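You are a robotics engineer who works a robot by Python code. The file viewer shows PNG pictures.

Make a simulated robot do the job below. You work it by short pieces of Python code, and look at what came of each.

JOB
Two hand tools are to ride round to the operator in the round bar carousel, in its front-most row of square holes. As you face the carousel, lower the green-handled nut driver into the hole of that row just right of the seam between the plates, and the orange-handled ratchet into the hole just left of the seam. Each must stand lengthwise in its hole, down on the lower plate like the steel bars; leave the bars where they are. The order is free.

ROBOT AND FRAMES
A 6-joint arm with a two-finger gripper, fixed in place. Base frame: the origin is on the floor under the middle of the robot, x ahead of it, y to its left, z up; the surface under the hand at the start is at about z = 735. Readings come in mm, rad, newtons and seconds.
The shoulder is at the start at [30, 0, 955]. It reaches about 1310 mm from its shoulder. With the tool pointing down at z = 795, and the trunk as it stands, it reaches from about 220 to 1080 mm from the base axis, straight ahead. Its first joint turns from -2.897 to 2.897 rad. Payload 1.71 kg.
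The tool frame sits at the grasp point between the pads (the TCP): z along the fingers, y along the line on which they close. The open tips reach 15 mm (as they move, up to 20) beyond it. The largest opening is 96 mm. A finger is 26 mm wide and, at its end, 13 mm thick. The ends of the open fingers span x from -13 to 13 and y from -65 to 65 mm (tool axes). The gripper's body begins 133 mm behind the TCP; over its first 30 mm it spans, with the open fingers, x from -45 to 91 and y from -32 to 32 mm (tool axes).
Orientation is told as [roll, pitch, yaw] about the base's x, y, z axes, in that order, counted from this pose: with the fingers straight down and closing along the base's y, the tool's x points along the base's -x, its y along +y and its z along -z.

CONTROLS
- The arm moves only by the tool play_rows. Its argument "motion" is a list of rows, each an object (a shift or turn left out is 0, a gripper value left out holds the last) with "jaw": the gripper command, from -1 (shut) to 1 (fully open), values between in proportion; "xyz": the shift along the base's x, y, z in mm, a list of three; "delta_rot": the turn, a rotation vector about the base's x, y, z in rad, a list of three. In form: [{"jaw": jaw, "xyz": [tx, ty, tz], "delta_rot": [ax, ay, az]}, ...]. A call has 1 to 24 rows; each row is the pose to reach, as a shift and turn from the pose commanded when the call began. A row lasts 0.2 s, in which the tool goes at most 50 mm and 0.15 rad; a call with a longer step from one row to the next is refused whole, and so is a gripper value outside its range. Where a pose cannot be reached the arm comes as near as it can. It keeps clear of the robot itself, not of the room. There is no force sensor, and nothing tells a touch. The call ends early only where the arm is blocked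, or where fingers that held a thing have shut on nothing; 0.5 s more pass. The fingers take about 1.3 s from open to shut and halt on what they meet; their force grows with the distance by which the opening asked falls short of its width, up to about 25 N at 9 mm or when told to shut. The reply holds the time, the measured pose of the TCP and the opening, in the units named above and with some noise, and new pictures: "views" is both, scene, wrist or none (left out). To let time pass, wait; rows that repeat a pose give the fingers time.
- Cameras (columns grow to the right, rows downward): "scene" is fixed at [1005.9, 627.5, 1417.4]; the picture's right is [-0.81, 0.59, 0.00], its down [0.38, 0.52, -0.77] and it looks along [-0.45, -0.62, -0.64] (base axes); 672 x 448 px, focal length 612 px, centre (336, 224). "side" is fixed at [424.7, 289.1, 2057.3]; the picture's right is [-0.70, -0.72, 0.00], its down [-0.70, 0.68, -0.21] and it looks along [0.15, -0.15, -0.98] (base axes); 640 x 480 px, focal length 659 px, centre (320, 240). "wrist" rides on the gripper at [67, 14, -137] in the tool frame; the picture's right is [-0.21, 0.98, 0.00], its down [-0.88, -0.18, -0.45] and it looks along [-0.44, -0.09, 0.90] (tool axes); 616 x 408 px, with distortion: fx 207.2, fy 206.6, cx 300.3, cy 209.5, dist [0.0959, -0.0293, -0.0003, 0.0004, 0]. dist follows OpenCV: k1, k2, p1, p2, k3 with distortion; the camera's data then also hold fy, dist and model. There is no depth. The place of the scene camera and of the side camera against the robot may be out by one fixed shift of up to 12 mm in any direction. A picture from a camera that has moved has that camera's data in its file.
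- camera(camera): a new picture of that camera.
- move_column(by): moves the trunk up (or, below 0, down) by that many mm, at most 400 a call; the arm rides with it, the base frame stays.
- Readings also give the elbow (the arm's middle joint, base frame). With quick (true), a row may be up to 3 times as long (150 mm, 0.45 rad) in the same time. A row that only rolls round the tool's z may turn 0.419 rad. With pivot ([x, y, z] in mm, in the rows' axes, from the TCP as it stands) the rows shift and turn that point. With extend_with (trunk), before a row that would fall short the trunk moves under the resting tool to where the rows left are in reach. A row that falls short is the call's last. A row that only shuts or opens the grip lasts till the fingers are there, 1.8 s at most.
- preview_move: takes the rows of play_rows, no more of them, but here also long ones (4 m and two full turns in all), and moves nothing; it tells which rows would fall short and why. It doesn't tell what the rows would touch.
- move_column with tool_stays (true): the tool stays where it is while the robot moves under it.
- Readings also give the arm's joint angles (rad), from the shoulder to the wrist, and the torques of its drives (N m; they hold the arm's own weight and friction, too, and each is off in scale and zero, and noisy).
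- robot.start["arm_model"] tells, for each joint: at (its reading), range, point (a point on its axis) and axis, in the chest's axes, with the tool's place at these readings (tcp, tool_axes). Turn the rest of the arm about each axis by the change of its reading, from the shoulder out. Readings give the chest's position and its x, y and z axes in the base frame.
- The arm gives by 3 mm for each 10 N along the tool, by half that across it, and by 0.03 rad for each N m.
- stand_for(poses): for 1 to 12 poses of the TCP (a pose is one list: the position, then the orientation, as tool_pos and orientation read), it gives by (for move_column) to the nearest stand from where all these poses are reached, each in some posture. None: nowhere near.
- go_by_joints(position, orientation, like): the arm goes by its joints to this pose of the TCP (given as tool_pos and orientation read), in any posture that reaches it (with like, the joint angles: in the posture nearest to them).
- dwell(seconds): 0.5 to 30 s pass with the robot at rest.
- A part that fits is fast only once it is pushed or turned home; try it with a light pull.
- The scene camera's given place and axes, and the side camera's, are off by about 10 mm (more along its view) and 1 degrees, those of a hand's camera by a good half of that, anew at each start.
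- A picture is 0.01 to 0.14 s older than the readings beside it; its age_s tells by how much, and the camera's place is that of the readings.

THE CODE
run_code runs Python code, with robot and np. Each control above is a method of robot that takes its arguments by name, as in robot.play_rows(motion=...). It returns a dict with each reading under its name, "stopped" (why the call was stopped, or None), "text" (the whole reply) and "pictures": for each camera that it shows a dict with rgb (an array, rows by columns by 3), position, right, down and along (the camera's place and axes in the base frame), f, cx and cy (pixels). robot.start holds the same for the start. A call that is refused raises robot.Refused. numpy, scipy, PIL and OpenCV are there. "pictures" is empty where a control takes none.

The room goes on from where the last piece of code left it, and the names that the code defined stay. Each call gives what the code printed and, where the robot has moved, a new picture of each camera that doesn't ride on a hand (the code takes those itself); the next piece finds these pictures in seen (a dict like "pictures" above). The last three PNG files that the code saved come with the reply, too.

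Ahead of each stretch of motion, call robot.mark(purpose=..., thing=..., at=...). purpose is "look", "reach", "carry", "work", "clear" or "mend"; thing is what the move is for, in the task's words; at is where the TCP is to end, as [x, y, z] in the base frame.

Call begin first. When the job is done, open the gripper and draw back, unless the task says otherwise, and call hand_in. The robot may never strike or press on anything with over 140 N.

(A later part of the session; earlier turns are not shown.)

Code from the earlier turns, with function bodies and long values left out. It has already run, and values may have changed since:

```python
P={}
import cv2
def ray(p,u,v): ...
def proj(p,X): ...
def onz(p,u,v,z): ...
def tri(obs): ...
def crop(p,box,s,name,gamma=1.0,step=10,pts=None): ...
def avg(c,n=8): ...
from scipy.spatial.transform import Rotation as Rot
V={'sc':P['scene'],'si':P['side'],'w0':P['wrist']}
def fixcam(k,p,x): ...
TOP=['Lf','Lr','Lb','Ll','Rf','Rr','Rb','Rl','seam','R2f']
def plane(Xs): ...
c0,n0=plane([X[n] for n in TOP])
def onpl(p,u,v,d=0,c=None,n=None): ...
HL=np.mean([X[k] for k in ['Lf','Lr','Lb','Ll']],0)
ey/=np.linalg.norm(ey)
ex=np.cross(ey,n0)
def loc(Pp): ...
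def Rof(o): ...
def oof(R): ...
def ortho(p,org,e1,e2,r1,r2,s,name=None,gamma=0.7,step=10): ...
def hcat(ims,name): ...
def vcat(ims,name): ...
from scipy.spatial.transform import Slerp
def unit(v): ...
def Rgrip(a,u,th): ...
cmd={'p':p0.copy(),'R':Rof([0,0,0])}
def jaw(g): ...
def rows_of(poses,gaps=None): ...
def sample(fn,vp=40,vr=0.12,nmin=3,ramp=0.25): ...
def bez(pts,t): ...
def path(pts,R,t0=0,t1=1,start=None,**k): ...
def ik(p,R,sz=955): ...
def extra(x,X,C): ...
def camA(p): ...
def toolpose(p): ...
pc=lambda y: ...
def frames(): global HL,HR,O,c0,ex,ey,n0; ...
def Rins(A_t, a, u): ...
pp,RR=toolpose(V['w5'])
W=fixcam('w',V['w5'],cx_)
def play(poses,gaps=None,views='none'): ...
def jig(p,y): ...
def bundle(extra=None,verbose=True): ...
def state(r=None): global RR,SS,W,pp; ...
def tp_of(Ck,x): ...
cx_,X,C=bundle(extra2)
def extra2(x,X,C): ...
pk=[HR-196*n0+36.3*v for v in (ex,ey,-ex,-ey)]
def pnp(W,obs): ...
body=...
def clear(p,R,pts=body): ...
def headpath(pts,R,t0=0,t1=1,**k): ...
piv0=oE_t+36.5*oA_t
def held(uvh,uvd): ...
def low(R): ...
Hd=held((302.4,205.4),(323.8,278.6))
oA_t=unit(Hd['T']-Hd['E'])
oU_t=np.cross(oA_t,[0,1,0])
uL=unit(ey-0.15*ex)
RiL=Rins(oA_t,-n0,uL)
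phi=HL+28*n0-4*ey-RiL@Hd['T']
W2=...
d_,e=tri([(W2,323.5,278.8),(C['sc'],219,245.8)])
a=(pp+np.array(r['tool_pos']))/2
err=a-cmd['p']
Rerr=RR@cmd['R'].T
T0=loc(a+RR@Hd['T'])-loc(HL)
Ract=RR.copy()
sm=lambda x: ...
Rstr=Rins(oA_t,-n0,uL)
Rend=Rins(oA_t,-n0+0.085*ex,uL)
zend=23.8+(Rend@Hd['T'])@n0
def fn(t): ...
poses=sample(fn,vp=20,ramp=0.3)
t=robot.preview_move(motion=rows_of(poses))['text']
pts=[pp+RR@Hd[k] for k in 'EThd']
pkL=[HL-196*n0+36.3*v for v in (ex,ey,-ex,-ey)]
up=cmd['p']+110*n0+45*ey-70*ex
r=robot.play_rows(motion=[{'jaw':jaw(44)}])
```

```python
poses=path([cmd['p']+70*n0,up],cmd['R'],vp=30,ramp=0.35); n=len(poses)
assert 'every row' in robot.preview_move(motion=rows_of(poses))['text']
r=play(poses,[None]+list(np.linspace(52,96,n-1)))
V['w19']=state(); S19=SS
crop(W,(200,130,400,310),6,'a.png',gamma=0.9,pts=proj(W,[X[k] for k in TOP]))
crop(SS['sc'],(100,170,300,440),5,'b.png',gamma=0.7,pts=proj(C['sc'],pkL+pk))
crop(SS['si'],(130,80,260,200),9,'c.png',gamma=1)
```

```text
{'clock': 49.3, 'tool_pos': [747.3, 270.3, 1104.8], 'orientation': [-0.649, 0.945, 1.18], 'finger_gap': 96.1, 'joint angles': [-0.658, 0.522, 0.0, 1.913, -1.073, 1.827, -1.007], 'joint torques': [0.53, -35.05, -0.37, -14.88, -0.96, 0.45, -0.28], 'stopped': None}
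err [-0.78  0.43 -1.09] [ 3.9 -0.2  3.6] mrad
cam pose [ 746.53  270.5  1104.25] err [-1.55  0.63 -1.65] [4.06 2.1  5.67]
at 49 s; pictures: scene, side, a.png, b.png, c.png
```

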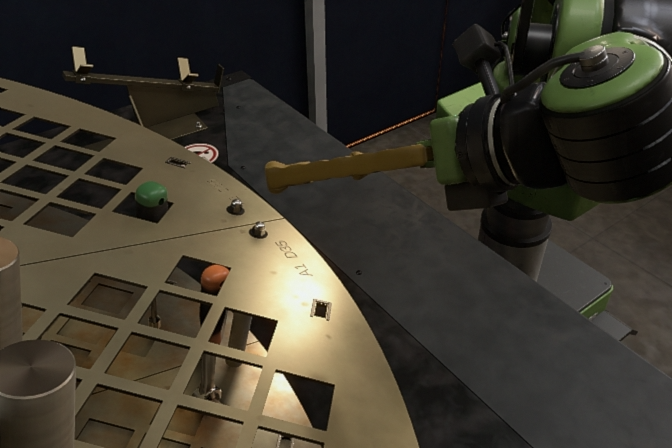

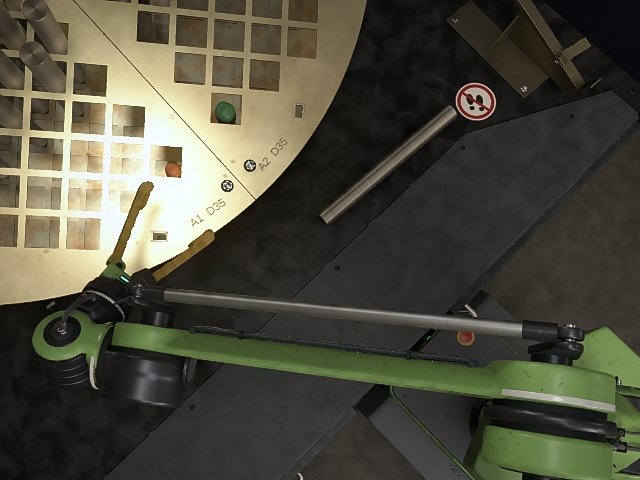

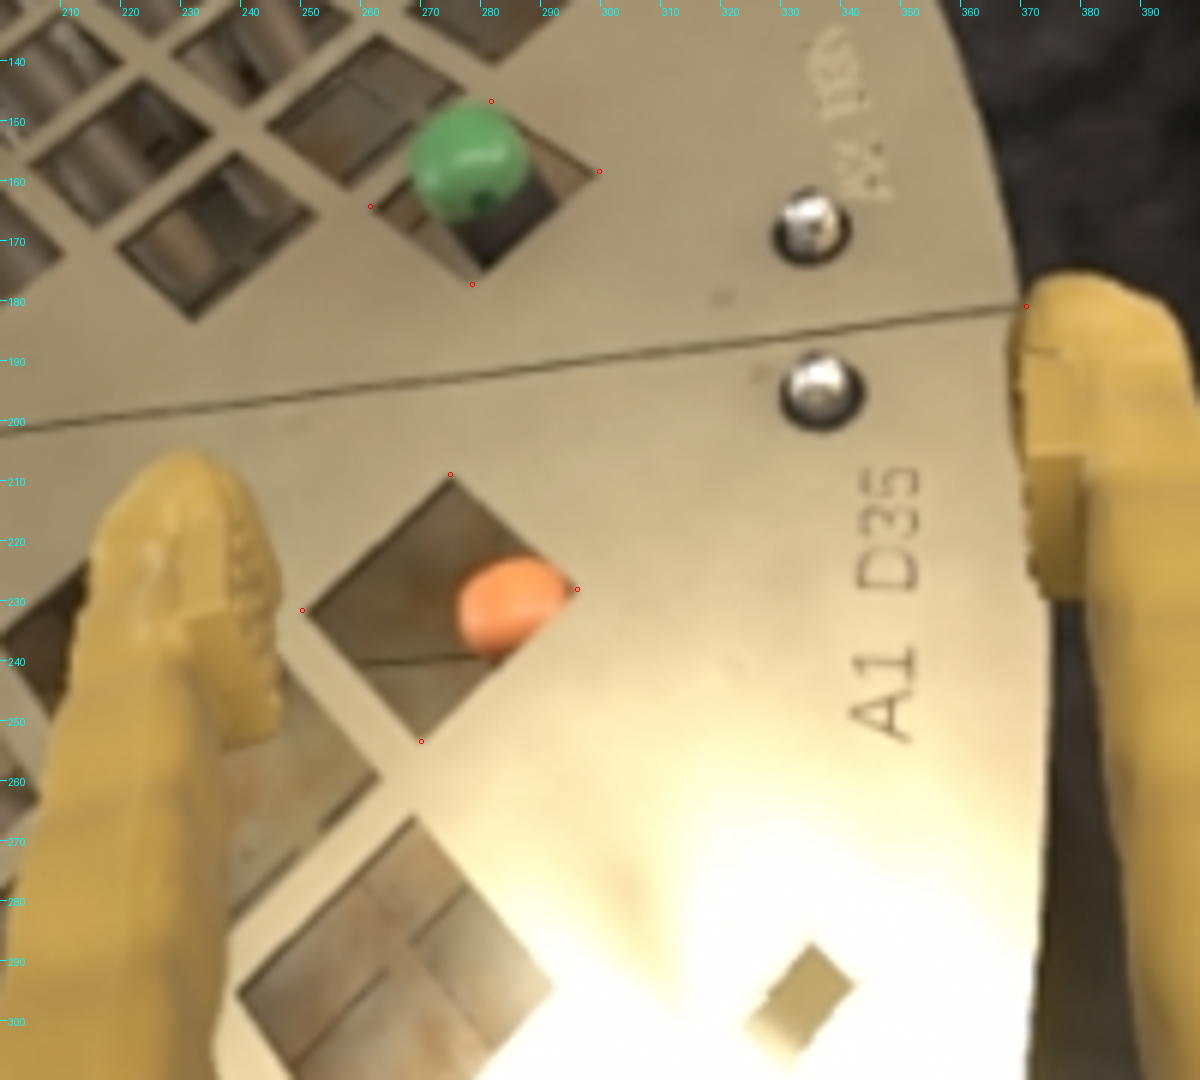

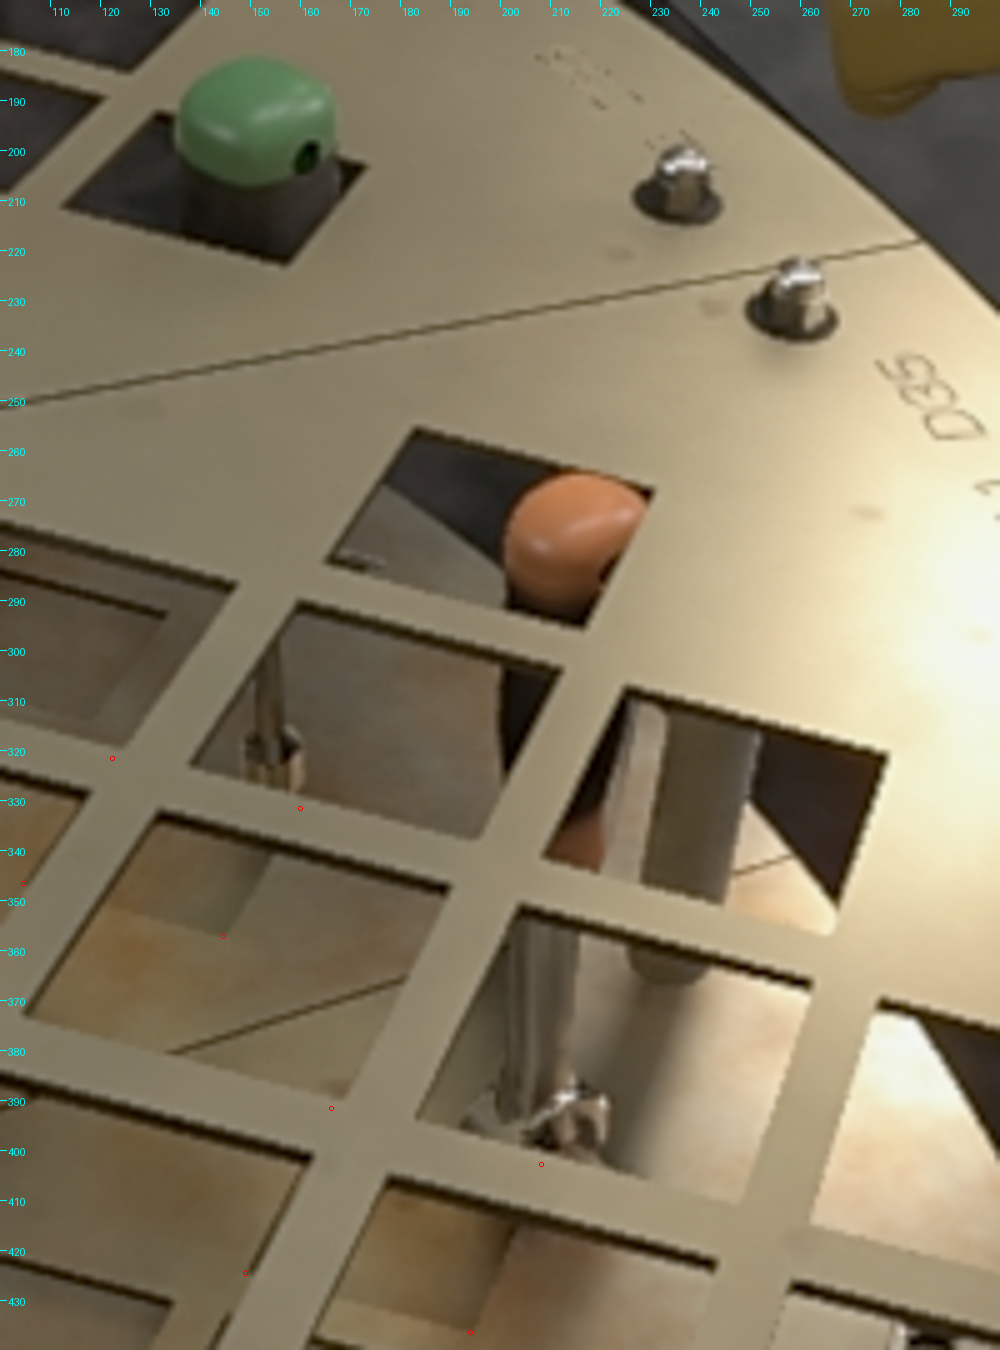

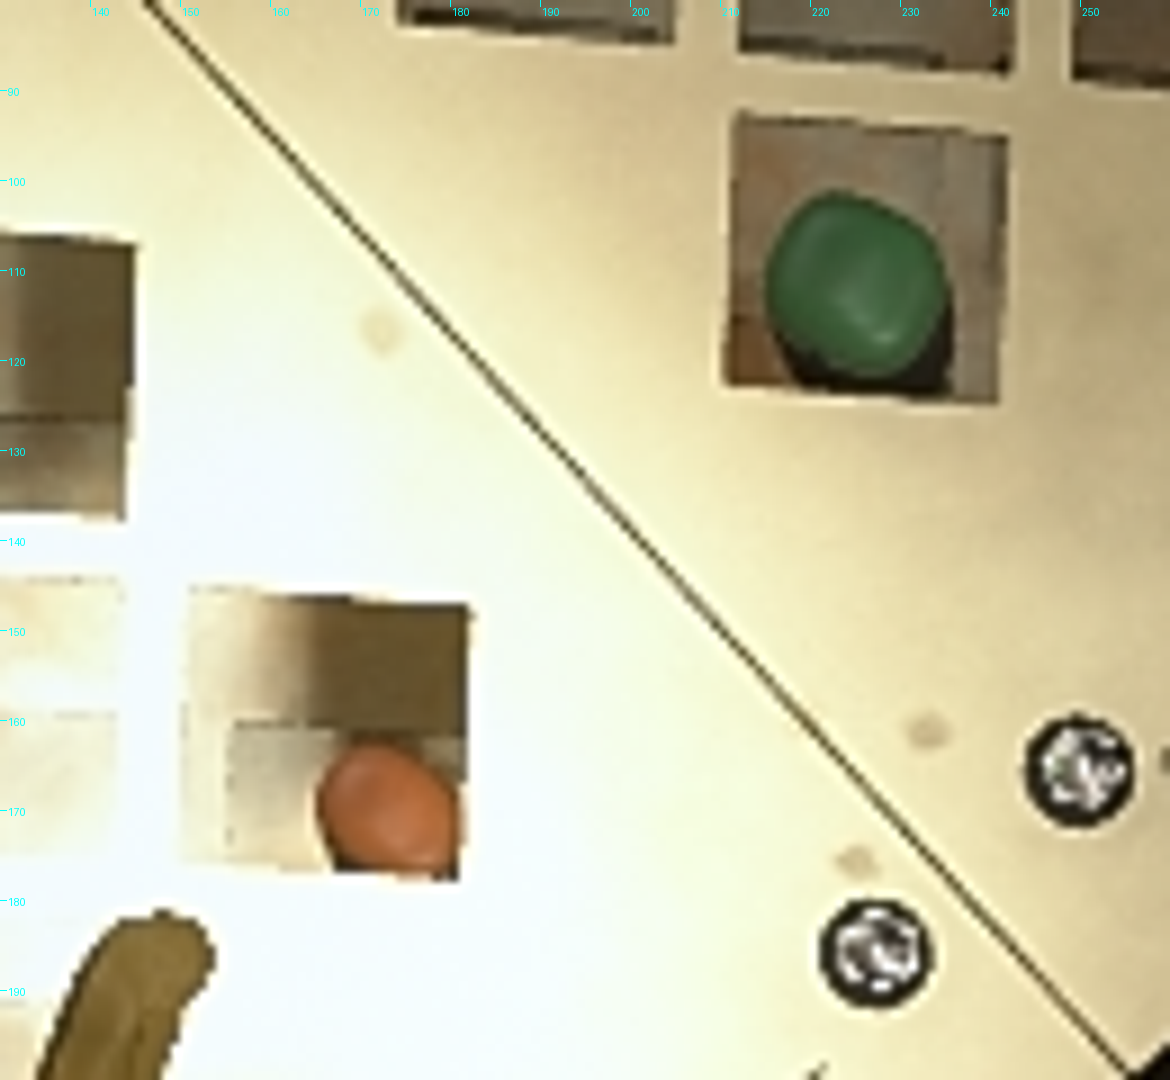

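```python
k,e=tri([(W,285.3,230.8),(C['sc'],215.5,277),(C['si'],173.3,170.3)]); kl=loc(k)-loc(HL); print('knob centre',kl,e)
hd=loc(onpl(C['sc'],207.5,391,166))-loc(HL); print('head neck',hd,'lean',np.degrees(np.arctan(np.linalg.norm((hd-kl)[:2])/abs((hd-kl)[2]))))
r=robot.dwell(seconds=3); print(r['clock'])
state()
def shift(a,b,box):
    f=lambda p:cv2.cvtColor(p['rgb'][box[1]:box[3],box[0]:box[2]],cv2.COLOR_RGB2GRAY).astype(np.float32)
    _,M=cv2.findTransformECC(f(a),f(b),np.eye(2,3,dtype=np.float32),cv2.MOTION_TRANSLATION); return M[:,2]
for nm,box in dict(ratchet_top=(197,265,222,290),ratchet_head=(195,370,226,398),driver_top=(133,178,170,210),driver_foot=(146,308,164,326)).items(): print(nm,shift(S19['sc'],SS['sc'],box))
print('bars',shift(P['side'],SS['si'],(0,0,70,100)),'lying bar',shift(P['side'],SS['si'],(312,165,375,230)))
crop(SS['sc'],(100,170,300,440),4,'b.png',gamma=0.7)
```

```text
knob centre [-18.02   0.83  -6.19] [0.9, 0.7, 0.3]
head neck [ -27.54    6.96 -165.99] lean 4.054803344250108
52.3
cam pose [ 746.66  270.39 1104.21] err [-1.42  0.52 -1.68] [4.16 2.47 5.29]
ratchet_top [ 0.01 -0.02]
ratchet_head [-0.01  0.  ]
driver_top [-0.02 -0.01]
driver_foot [ 0.01 -0.  ]
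bars [0.02 0.03] lying bar [ 0.02 -0.08]
at 52 s; pictures: scene, side, b.png
```

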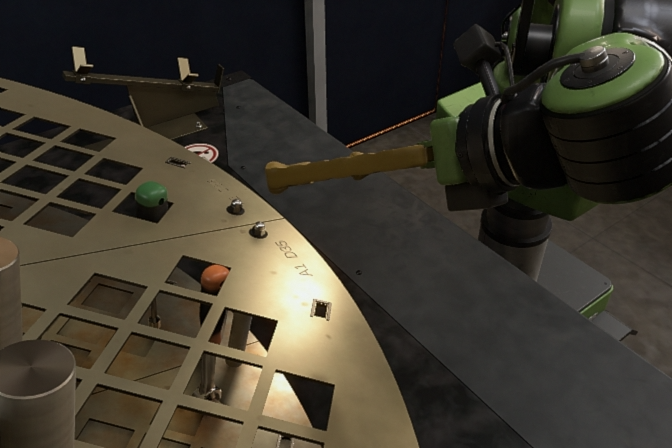

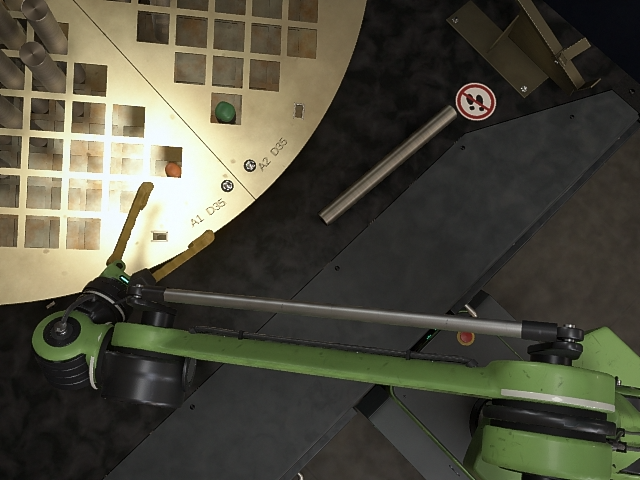

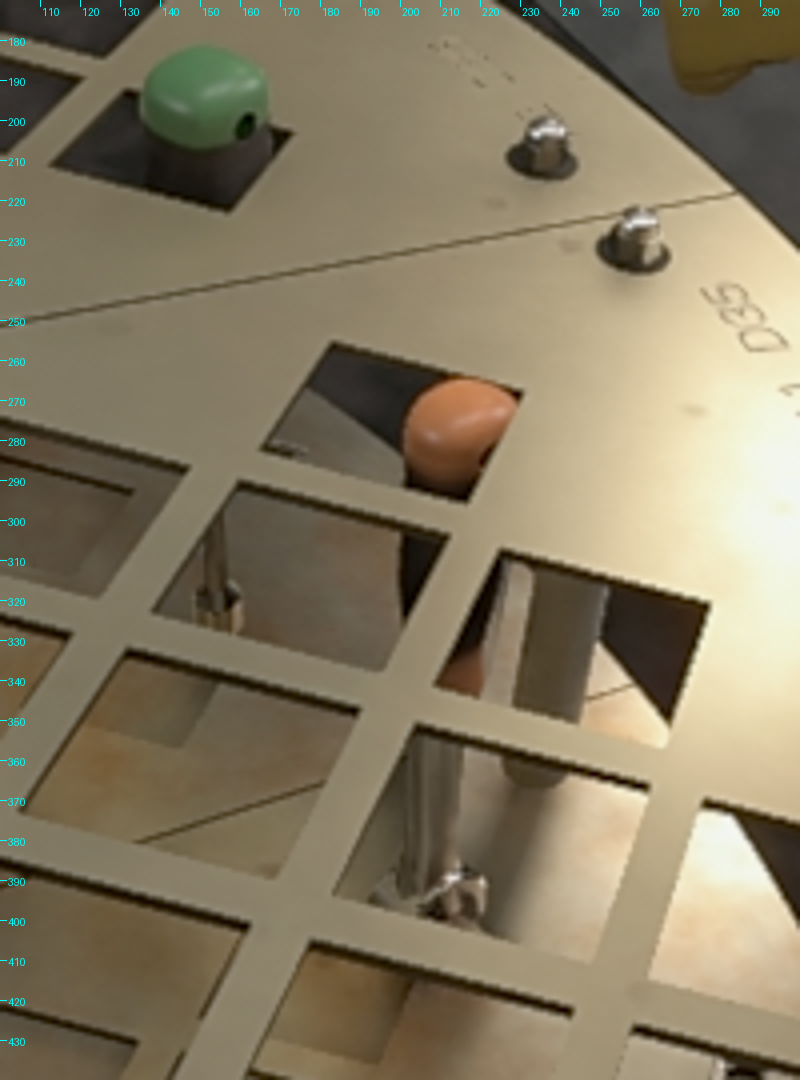

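Request:
hand_in()

```text
Handed in.
```

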